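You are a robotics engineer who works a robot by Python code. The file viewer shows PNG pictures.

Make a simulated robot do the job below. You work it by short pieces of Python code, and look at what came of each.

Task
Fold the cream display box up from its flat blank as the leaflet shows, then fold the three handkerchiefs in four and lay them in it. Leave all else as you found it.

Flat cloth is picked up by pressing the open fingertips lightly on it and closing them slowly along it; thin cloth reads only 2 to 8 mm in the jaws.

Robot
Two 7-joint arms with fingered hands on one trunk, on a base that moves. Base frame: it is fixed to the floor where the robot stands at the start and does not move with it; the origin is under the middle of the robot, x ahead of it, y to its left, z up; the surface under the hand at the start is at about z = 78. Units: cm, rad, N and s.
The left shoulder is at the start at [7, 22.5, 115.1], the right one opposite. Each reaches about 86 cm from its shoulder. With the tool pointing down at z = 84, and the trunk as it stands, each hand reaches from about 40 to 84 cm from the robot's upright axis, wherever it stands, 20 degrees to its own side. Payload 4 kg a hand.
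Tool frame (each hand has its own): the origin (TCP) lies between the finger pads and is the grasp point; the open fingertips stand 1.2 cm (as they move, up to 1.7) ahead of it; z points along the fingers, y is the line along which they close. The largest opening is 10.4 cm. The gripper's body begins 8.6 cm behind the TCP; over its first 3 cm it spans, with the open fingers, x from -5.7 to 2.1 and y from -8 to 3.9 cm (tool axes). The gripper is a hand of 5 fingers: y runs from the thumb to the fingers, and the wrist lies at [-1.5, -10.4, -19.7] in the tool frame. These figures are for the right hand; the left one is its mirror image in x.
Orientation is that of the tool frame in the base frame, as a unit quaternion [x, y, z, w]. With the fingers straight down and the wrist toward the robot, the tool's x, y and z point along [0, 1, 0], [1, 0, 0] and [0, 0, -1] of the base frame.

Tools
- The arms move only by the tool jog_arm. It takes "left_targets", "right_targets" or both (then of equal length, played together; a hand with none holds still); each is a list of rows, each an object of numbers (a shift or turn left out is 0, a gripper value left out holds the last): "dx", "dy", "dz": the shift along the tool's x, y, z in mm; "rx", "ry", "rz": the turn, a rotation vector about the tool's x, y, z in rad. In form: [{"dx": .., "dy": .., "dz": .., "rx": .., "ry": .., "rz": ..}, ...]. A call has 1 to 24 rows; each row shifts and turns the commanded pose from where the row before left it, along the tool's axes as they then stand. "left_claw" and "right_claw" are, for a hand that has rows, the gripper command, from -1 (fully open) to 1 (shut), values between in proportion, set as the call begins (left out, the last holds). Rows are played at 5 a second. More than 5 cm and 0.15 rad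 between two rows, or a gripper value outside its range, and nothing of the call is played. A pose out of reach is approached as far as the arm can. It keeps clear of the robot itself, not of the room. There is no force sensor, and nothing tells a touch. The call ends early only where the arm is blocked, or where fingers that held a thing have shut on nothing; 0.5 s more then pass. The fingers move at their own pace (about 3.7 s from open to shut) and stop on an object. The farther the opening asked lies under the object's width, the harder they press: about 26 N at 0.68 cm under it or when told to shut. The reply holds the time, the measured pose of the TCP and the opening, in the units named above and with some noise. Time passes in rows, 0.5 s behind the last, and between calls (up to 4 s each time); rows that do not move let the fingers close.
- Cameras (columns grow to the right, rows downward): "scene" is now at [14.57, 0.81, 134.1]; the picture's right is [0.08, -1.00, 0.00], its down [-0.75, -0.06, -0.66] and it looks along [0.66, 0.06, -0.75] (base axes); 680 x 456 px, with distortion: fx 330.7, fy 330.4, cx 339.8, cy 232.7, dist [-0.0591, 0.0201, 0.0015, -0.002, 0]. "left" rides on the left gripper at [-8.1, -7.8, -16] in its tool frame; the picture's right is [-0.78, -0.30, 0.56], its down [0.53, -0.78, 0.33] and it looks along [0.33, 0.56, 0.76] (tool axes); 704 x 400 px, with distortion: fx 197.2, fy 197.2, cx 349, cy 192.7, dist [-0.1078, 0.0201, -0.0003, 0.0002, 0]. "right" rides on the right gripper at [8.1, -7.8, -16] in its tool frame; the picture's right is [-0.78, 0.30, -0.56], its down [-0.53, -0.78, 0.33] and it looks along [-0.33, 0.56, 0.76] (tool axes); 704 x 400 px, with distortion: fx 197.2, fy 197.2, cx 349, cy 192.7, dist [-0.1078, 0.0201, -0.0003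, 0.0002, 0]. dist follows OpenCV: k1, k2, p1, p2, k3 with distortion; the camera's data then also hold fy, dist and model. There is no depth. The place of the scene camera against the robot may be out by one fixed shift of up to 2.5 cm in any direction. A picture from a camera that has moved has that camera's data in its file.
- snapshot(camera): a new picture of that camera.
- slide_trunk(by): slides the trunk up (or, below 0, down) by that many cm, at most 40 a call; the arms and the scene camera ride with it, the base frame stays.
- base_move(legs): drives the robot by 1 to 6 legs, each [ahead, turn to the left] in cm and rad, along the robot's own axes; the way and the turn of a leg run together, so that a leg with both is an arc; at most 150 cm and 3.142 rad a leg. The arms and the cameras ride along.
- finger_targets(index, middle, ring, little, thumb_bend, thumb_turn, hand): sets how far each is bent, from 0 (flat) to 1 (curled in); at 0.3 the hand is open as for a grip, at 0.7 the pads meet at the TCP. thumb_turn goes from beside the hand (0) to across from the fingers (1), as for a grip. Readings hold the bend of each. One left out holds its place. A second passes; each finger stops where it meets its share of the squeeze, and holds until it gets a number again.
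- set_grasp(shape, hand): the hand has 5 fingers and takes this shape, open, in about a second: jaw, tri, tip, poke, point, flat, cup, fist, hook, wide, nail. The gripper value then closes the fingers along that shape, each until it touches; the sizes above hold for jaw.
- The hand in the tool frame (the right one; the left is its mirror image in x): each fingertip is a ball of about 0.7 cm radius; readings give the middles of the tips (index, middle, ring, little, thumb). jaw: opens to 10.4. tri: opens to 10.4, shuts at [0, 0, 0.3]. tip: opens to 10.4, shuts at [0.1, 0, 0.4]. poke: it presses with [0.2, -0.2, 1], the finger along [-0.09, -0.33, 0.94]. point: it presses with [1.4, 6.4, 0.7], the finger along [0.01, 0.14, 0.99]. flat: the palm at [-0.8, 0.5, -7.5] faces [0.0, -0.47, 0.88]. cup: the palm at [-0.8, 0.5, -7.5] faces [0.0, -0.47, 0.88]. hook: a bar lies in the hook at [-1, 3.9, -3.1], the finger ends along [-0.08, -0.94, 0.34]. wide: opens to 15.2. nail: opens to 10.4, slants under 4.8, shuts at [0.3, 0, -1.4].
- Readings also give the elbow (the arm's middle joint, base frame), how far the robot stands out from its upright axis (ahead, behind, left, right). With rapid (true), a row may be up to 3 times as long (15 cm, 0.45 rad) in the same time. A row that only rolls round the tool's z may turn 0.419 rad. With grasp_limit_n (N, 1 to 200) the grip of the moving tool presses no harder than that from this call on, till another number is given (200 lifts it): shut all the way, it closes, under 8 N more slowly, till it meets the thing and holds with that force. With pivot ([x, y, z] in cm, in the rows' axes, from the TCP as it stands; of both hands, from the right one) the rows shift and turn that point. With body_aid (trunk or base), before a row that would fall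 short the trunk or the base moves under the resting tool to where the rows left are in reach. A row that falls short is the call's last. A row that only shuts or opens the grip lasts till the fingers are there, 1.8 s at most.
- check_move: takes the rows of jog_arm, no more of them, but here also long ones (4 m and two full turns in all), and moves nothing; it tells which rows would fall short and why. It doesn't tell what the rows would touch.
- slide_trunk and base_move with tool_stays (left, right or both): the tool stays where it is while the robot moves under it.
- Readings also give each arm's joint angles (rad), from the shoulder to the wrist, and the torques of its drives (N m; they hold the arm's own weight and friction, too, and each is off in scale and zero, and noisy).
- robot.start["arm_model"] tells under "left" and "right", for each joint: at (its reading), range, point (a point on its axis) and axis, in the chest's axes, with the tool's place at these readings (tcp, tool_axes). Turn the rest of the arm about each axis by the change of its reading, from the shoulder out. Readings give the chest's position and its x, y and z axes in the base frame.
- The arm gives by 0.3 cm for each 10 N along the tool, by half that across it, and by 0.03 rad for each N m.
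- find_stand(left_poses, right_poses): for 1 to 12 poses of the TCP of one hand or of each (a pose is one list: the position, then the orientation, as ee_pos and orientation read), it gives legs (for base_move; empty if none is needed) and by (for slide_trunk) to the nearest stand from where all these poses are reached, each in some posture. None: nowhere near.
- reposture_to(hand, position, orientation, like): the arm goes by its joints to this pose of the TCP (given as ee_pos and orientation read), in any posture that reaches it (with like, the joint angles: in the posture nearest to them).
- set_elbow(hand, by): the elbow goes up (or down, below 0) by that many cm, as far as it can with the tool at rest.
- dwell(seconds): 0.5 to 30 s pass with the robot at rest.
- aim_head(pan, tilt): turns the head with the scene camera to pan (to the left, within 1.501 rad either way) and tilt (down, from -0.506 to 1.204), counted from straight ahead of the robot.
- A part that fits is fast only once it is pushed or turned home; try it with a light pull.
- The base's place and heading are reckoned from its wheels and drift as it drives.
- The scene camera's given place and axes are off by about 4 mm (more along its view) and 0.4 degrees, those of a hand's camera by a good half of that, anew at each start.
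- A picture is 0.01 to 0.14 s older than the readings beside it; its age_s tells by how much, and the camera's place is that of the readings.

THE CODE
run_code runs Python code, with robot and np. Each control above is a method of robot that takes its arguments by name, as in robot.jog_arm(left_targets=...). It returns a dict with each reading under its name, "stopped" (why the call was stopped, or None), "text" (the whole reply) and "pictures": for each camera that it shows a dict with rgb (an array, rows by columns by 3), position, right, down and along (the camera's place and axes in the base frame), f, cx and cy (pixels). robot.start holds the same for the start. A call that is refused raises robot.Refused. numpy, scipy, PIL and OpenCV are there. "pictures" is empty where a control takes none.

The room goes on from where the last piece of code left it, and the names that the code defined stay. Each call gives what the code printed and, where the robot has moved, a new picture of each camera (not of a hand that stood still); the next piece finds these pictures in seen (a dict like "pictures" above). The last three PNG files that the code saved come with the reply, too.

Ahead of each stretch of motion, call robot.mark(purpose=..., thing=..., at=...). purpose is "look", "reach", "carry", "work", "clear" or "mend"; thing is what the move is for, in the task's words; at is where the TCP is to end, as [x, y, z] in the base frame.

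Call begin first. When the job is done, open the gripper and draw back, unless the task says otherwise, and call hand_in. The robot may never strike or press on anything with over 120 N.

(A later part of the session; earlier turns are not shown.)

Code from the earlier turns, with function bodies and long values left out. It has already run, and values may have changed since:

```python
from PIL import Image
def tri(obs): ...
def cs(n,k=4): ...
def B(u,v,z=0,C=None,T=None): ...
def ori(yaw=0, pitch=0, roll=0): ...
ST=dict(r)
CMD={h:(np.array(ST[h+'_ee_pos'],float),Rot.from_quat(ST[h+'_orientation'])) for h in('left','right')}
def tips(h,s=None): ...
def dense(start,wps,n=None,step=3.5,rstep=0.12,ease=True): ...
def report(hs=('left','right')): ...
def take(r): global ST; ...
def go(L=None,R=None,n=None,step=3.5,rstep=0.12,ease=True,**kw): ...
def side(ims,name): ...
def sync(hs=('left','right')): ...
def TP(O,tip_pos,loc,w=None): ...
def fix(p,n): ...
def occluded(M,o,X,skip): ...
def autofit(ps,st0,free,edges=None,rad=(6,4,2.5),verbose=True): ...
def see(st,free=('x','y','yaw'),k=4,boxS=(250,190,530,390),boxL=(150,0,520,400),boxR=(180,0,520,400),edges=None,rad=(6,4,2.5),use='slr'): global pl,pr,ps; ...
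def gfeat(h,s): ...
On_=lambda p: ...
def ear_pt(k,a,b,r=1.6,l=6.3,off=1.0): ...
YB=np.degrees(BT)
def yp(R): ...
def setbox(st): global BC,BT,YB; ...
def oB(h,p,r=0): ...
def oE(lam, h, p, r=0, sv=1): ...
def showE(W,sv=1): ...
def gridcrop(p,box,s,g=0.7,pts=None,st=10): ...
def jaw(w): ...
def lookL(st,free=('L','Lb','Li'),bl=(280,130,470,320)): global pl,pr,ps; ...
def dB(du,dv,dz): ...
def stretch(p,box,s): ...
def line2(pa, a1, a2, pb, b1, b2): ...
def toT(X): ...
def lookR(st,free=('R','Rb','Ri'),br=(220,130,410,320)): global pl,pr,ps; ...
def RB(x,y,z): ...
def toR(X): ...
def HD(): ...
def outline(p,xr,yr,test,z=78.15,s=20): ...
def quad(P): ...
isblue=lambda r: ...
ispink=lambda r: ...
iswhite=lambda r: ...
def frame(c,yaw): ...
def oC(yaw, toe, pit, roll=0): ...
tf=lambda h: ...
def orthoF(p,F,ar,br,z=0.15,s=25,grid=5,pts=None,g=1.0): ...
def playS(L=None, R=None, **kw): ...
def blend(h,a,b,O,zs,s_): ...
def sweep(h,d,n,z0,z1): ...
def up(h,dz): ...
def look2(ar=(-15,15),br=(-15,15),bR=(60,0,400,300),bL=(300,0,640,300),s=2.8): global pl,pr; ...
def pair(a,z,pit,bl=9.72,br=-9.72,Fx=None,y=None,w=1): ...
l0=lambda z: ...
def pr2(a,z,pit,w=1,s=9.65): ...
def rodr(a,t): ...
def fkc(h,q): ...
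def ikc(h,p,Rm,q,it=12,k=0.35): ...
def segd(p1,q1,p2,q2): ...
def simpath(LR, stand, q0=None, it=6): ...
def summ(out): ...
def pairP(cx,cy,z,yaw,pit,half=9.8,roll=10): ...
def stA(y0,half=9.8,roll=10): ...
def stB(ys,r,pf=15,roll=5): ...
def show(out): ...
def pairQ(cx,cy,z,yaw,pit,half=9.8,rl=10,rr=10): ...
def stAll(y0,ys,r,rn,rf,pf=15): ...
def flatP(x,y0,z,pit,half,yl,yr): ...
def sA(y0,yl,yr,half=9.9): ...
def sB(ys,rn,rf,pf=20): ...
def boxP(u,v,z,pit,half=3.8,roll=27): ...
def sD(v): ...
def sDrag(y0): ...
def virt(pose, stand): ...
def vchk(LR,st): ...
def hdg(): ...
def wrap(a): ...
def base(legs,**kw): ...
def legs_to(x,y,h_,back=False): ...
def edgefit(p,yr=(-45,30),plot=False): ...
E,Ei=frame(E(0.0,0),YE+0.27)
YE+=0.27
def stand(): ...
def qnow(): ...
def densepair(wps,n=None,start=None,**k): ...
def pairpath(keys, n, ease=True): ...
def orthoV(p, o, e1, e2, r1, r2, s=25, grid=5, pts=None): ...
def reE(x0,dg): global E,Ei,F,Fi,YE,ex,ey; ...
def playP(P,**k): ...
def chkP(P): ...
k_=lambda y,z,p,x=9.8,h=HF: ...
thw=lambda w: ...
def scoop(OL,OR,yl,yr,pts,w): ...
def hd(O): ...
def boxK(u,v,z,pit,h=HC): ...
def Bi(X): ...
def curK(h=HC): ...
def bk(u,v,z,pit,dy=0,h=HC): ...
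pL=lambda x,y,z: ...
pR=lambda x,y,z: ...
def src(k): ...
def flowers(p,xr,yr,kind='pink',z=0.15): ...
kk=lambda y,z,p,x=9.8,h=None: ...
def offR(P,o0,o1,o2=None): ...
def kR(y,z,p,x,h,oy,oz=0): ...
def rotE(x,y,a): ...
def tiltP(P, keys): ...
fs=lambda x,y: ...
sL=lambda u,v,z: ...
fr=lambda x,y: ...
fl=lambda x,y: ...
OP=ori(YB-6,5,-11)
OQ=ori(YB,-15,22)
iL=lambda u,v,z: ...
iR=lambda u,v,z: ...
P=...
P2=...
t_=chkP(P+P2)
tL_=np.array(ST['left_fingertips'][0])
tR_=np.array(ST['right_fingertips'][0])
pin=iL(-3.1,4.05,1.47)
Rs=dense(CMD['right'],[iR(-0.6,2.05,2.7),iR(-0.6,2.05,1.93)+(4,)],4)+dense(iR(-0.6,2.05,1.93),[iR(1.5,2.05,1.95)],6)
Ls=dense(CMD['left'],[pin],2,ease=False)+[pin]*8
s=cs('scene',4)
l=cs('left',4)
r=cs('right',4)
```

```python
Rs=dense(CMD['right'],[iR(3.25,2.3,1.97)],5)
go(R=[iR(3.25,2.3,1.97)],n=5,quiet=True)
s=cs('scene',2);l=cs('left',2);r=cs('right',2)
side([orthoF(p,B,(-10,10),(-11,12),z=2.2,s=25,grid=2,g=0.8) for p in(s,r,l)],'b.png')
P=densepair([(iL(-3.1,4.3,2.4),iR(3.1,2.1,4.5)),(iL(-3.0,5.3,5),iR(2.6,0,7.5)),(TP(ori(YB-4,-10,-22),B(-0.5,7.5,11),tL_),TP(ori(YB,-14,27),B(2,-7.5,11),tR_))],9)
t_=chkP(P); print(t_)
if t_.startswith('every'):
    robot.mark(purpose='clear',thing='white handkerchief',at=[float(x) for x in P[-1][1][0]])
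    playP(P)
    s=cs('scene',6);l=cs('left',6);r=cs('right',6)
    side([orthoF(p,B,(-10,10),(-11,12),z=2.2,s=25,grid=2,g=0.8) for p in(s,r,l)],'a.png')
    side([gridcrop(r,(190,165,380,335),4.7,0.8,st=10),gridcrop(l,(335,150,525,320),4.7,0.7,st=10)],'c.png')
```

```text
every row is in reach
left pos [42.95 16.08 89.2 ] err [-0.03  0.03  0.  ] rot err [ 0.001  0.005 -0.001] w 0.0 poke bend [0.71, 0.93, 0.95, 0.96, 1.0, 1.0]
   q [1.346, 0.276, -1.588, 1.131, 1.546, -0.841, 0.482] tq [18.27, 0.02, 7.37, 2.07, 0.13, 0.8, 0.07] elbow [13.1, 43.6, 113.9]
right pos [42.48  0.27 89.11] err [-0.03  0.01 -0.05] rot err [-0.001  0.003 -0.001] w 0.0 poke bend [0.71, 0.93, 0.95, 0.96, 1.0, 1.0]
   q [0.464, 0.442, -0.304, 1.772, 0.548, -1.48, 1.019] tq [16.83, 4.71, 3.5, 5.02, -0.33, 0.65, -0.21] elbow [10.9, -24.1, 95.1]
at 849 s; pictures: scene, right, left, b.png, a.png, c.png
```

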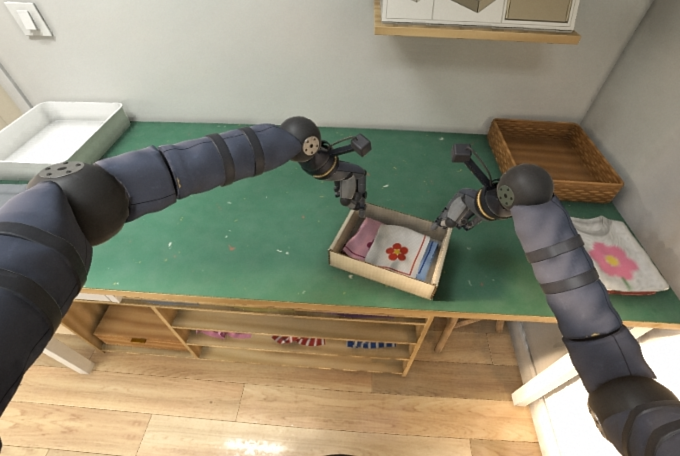

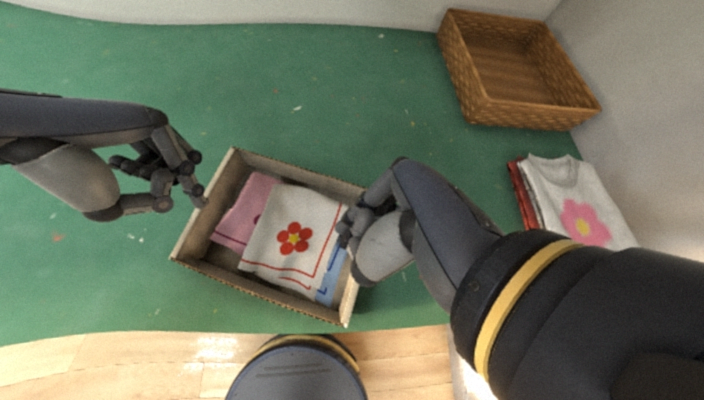

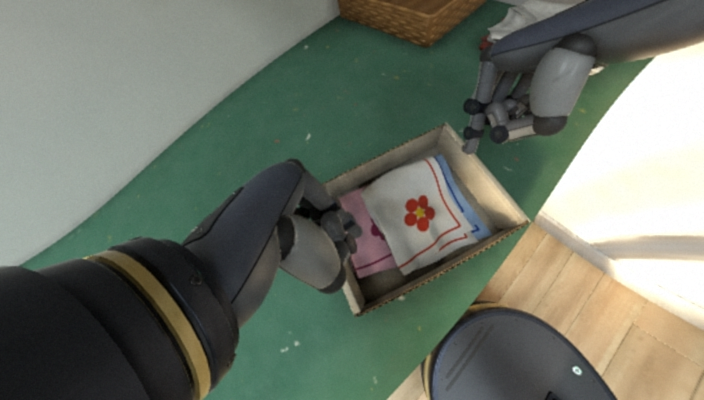

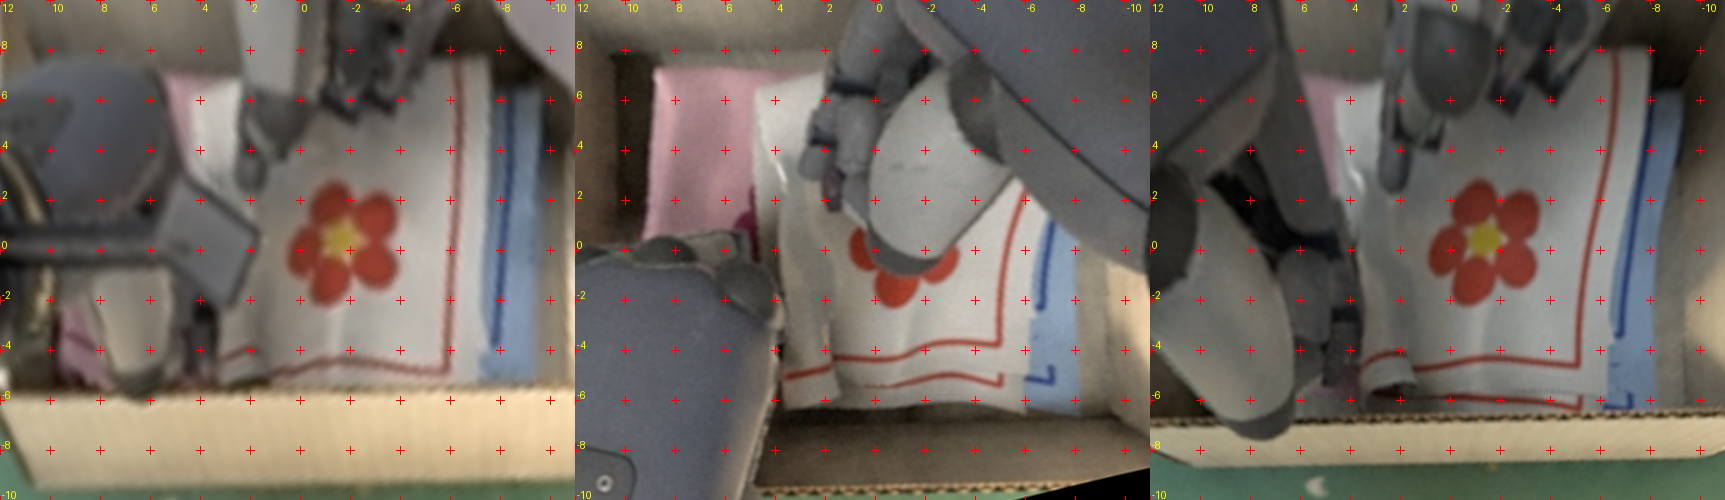

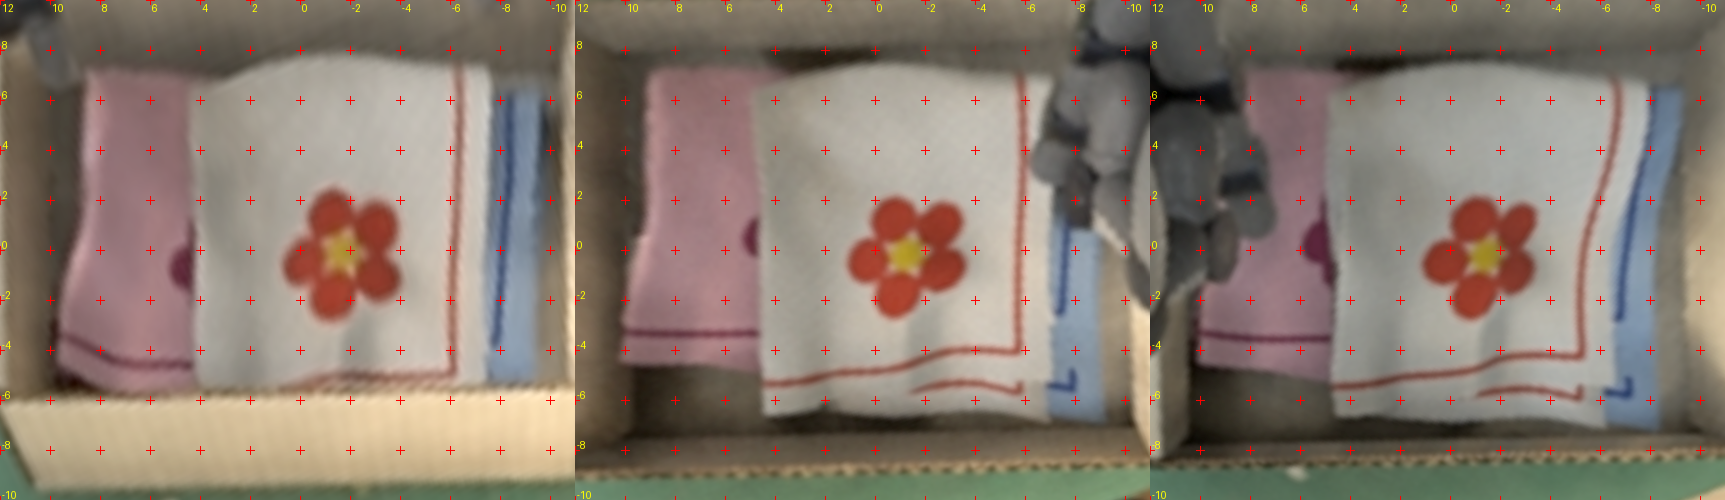

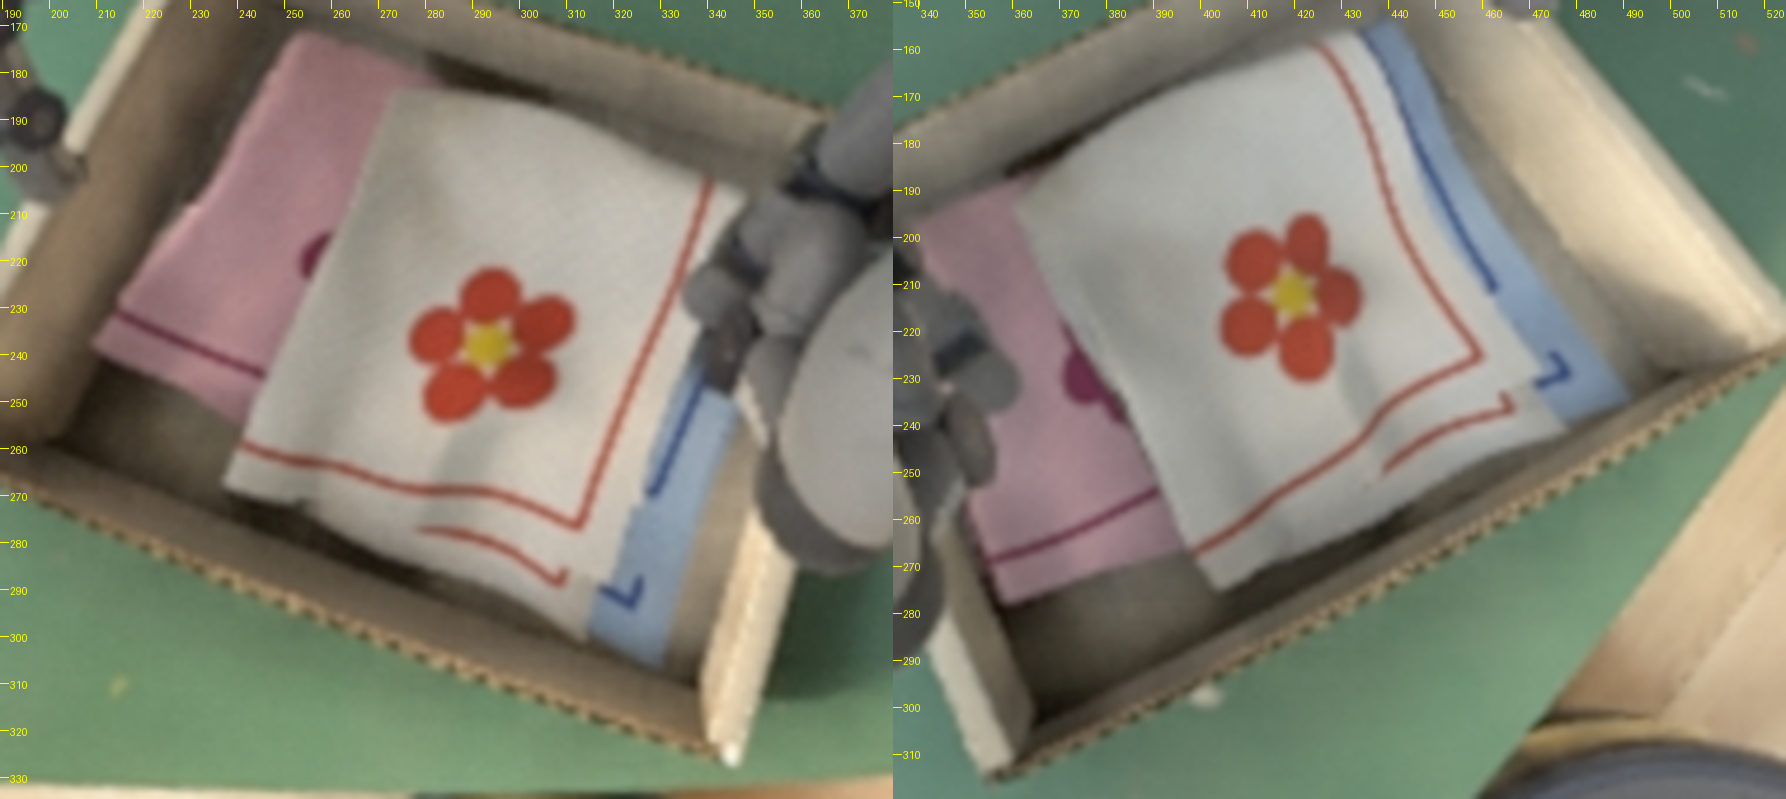

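```python
wps=[((E(6,-19,17),ori(YE-18,2,-14)),(E(4,-45,17),ori(YE-12,0,18))),((E(-5,-9,20),ori(YE-8,15,0)),(E(-5,-47,20),ori(YE,15,0)))]
P=densepair(wps); t_=chkP(P); print(len(P),t_)
if t_.startswith('every'):
    robot.mark(purpose='clear',thing='display box',at=[float(x) for x in P[-1][1][0]])
    playP(P,lc=-1,rc=-1,quiet=True)
    for h in('left','right'): take(robot.set_grasp(shape='jaw',hand=h))
    sync(); report()
    s=cs('scene',8);l=cs('left',6);r=cs('right',6)
    Image.fromarray(s['rgb']).resize((1360,912),Image.BICUBIC).save('a.png')
    side([gridcrop(s,(320,185,465,305),6,0.9,st=20),orthoF(l,B,(-12,12),(-14,14),z=2.5,s=28,grid=2,g=0.8)],'b.png')
```

```text
11 left hand would fall short: row 10, 11 (row 10: joint 4 at its end (1 is at the shoulder); short by 0.8 cm and 0.017 rad; the last pose is in reach with the trunk moved by 5.0 cm; with body_aid the robot looks for a place from which the rows are in reach)
right hand would fall short: row 9, 10, 11 (row 9: joint 4 at its end (1 is at the shoulder); short by 1.8 cm and 0.087 rad; the last pose is in reach with the trunk moved by 10.0 cm; with body_aid the robot looks for a place from which the rows are in reach)
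at 849 s; pictures: scene
```

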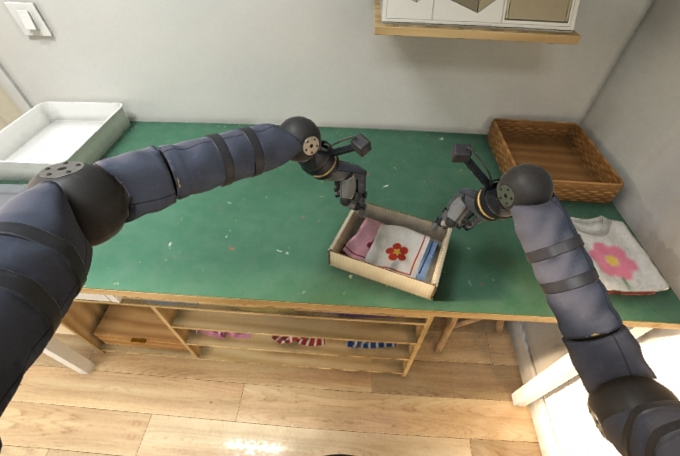

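```python
wps=[((E(11,-17,17),ori(YE-18,-3,-16)),(E(8,-48,17),ori(YE-16,-6,20))),((E(3,-3,20),ori(YE-8,2,-4)),(E(3,-58,20),ori(YE-10,0,8)))]
P=densepair(wps); t_=chkP(P); print(len(P),t_)
if t_.startswith('every'):
    robot.mark(purpose='clear',thing='display box',at=[float(x) for x in P[-1][1][0]])
    playP(P,lc=-1,rc=-1,quiet=True)
    for h in('left','right'): take(robot.set_grasp(shape='jaw',hand=h))
    sync(); report()
    s=cs('scene',8);l=cs('left',6);r=cs('right',6)
    Image.fromarray(s['rgb']).resize((1360,912),Image.BICUBIC).save('a.png')
    side([gridcrop(s,(320,185,465,305),5,0.9,st=20),orthoF(l,B,(-12,12),(-14,14),z=2.5,s=22,grid=2,g=0.8),orthoF(r,B,(-12,12),(-14,14),z=2.5,s=22,grid=2,g=0.8)],'b.png')
```

```text
11 every row is in reach
left pos [26.99 37.08 98.01] err [0. 0. 0.] rot err [0. 0. 0.] w 9.61 jaw bend [0.32, 0.3, 0.3, 0.31, 0.35, 0.97]
   q [1.566, 1.11, -1.691, 2.161, 0.955, -1.011, 1.063] tq [11.52, 0.23, 7.71, 0.82, -0.45, 0.51, 0.13] elbow [-6.1, 61.5, 120.6]
right pos [ 35.44 -17.33  97.97] err [0. 0. 0.] rot err [0. 0. 0.] w 9.45 jaw bend [0.33, 0.34, 0.36, 0.41, 0.35, 0.98]
   q [0.182, 0.925, 0.047, 2.197, 0.796, -1.553, 0.733] tq [11.14, 11.89, 5.93, 2.59, -0.63, 0.79, -0.24] elbow [4.2, -38.6, 101.8]
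at 854 s; pictures: scene, right, left, a.png, b.png
```

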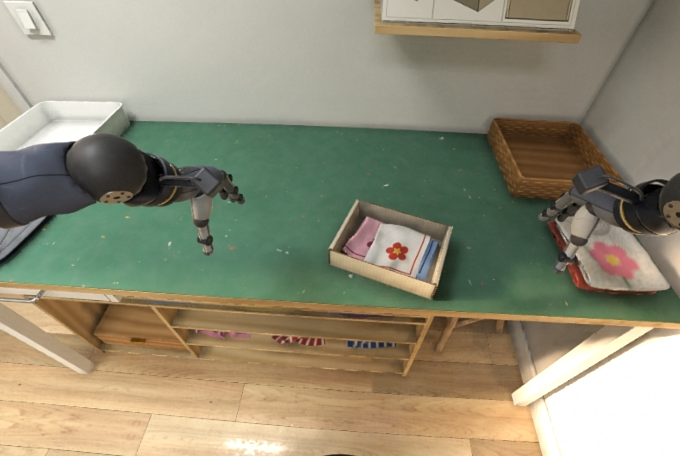

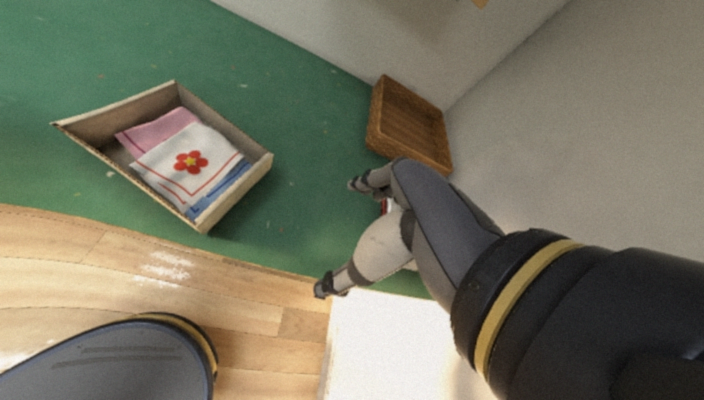

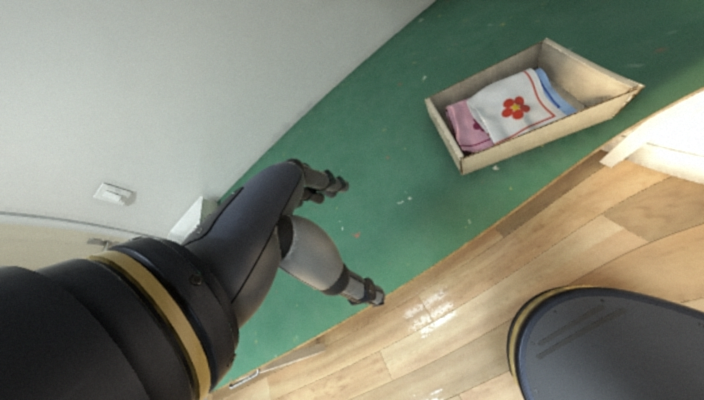

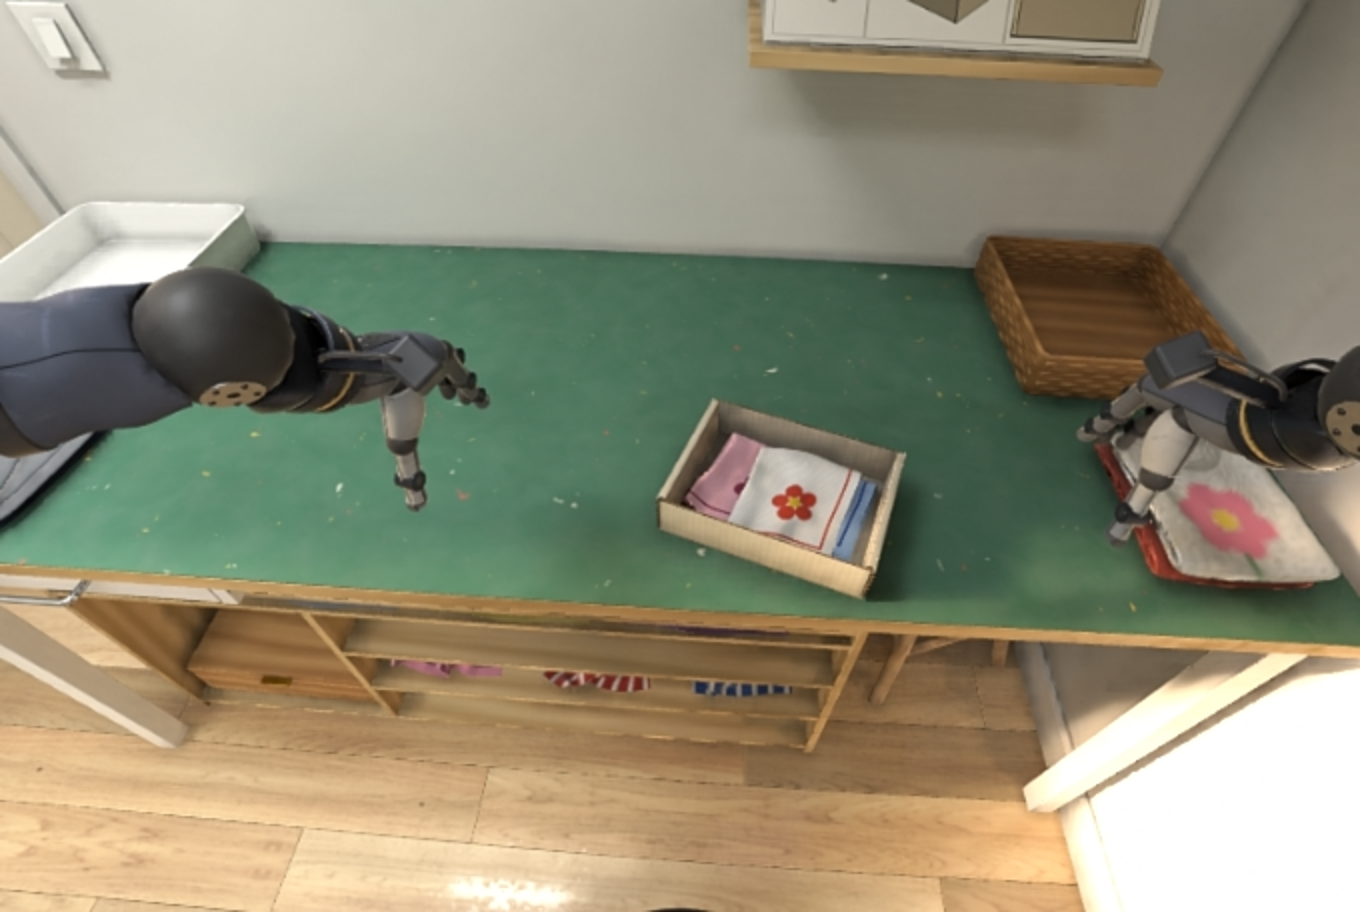

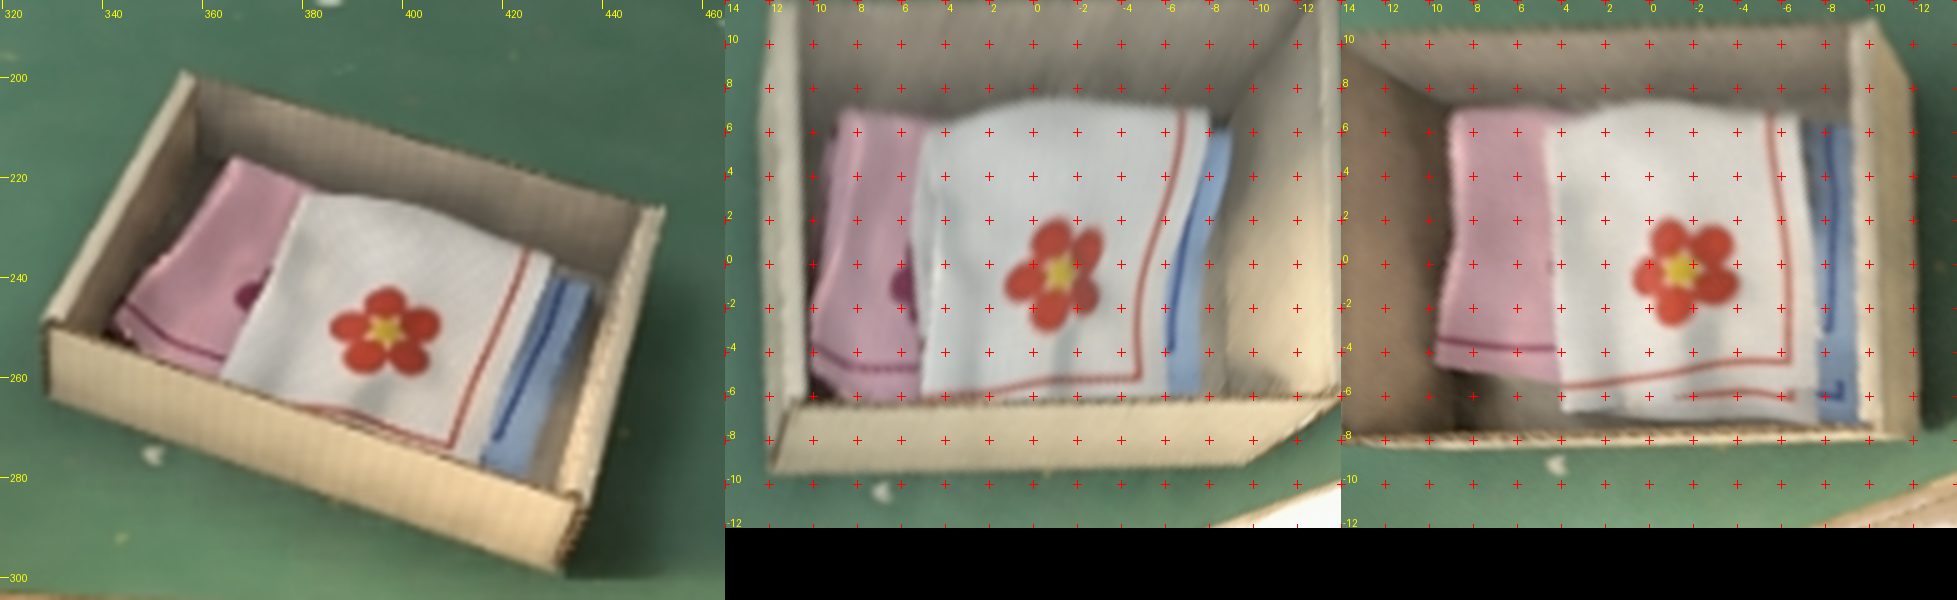

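```python
s0p=robot.start['pictures']['scene']
try: s0p=fix(s0p,'scene')
except Exception as e: print(e)
a=orthoF(s0p,E,(-5,70),(-110,100),z=0.5,s=8,grid=20); b=orthoF(s,E,(-5,70),(-110,100),z=0.5,s=8,grid=20)
Image.fromarray(np.vstack([np.array(a),np.array(b)])).save('a.png')
```

```text
at 854 s; pictures: a.png
```

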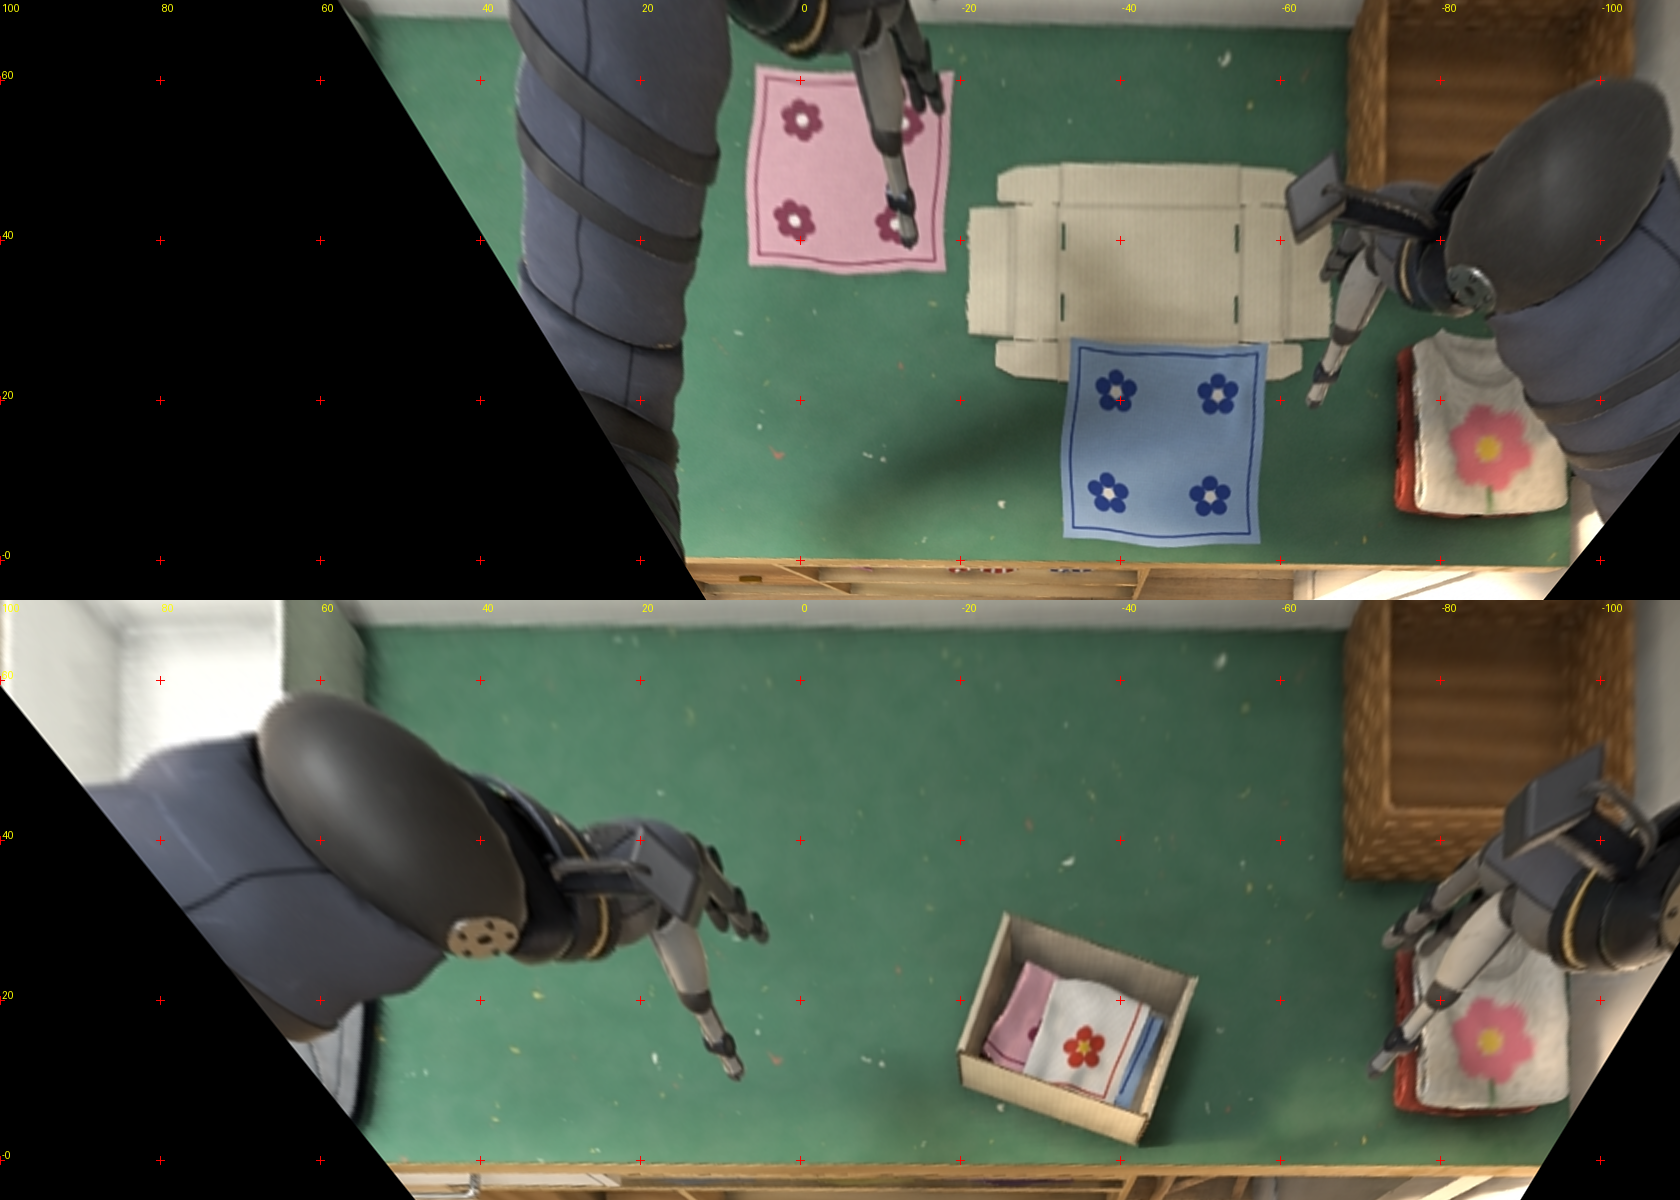

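```python
from PIL import Image
r = robot.snapshot(camera="scene")
im = r["pictures"]["scene"]["rgb"]
Image.fromarray(np.asarray(im).astype('uint8')).resize((1360,912), Image.LANCZOS).save("final_scene.png")
print(r["text"][:1500])
```

```text
taken
at 856 s; pictures: final_scene.png
```

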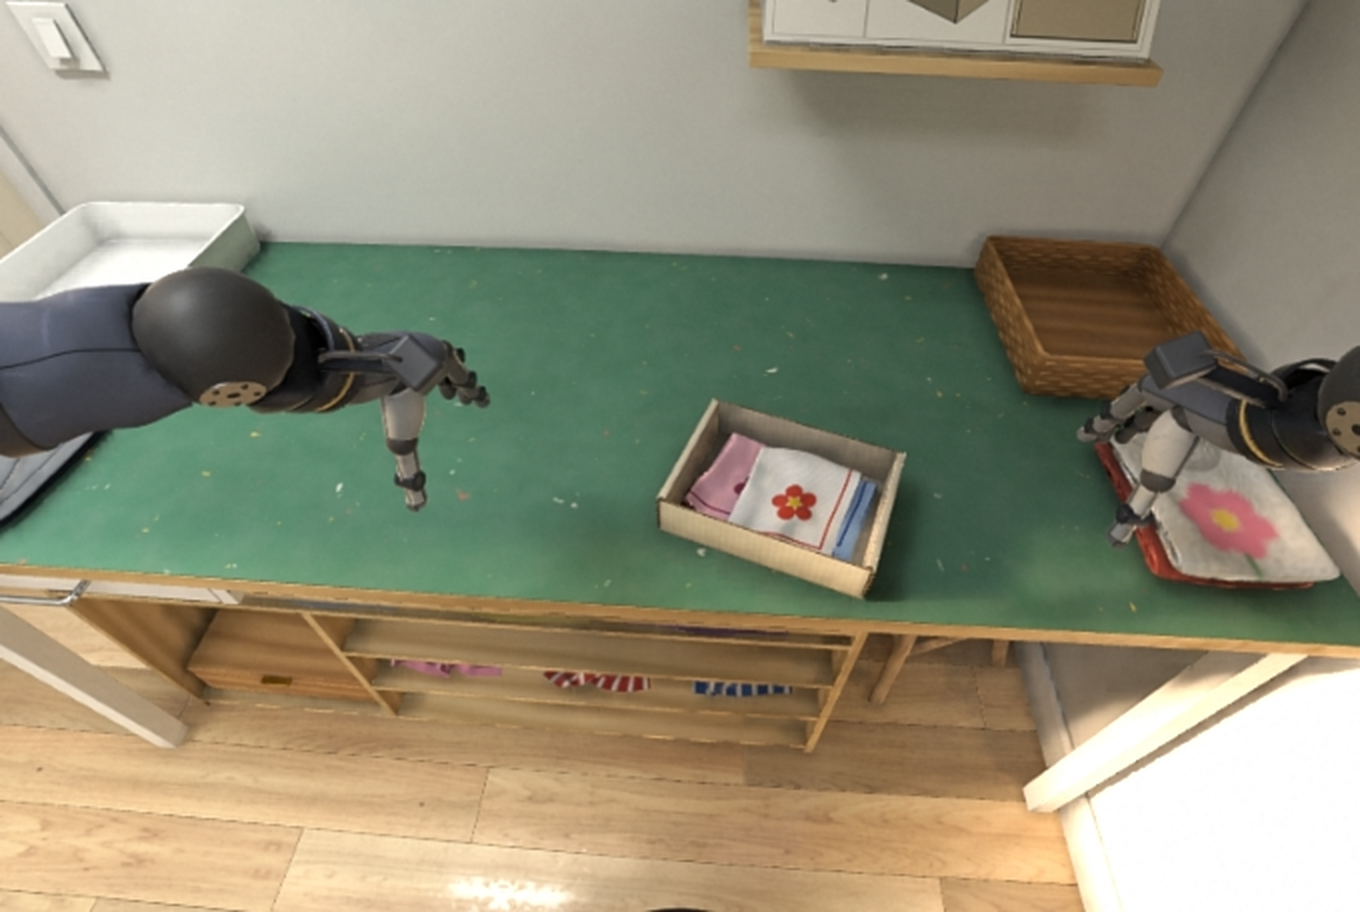

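Request:
hand_in()

```text
Handed in.
```

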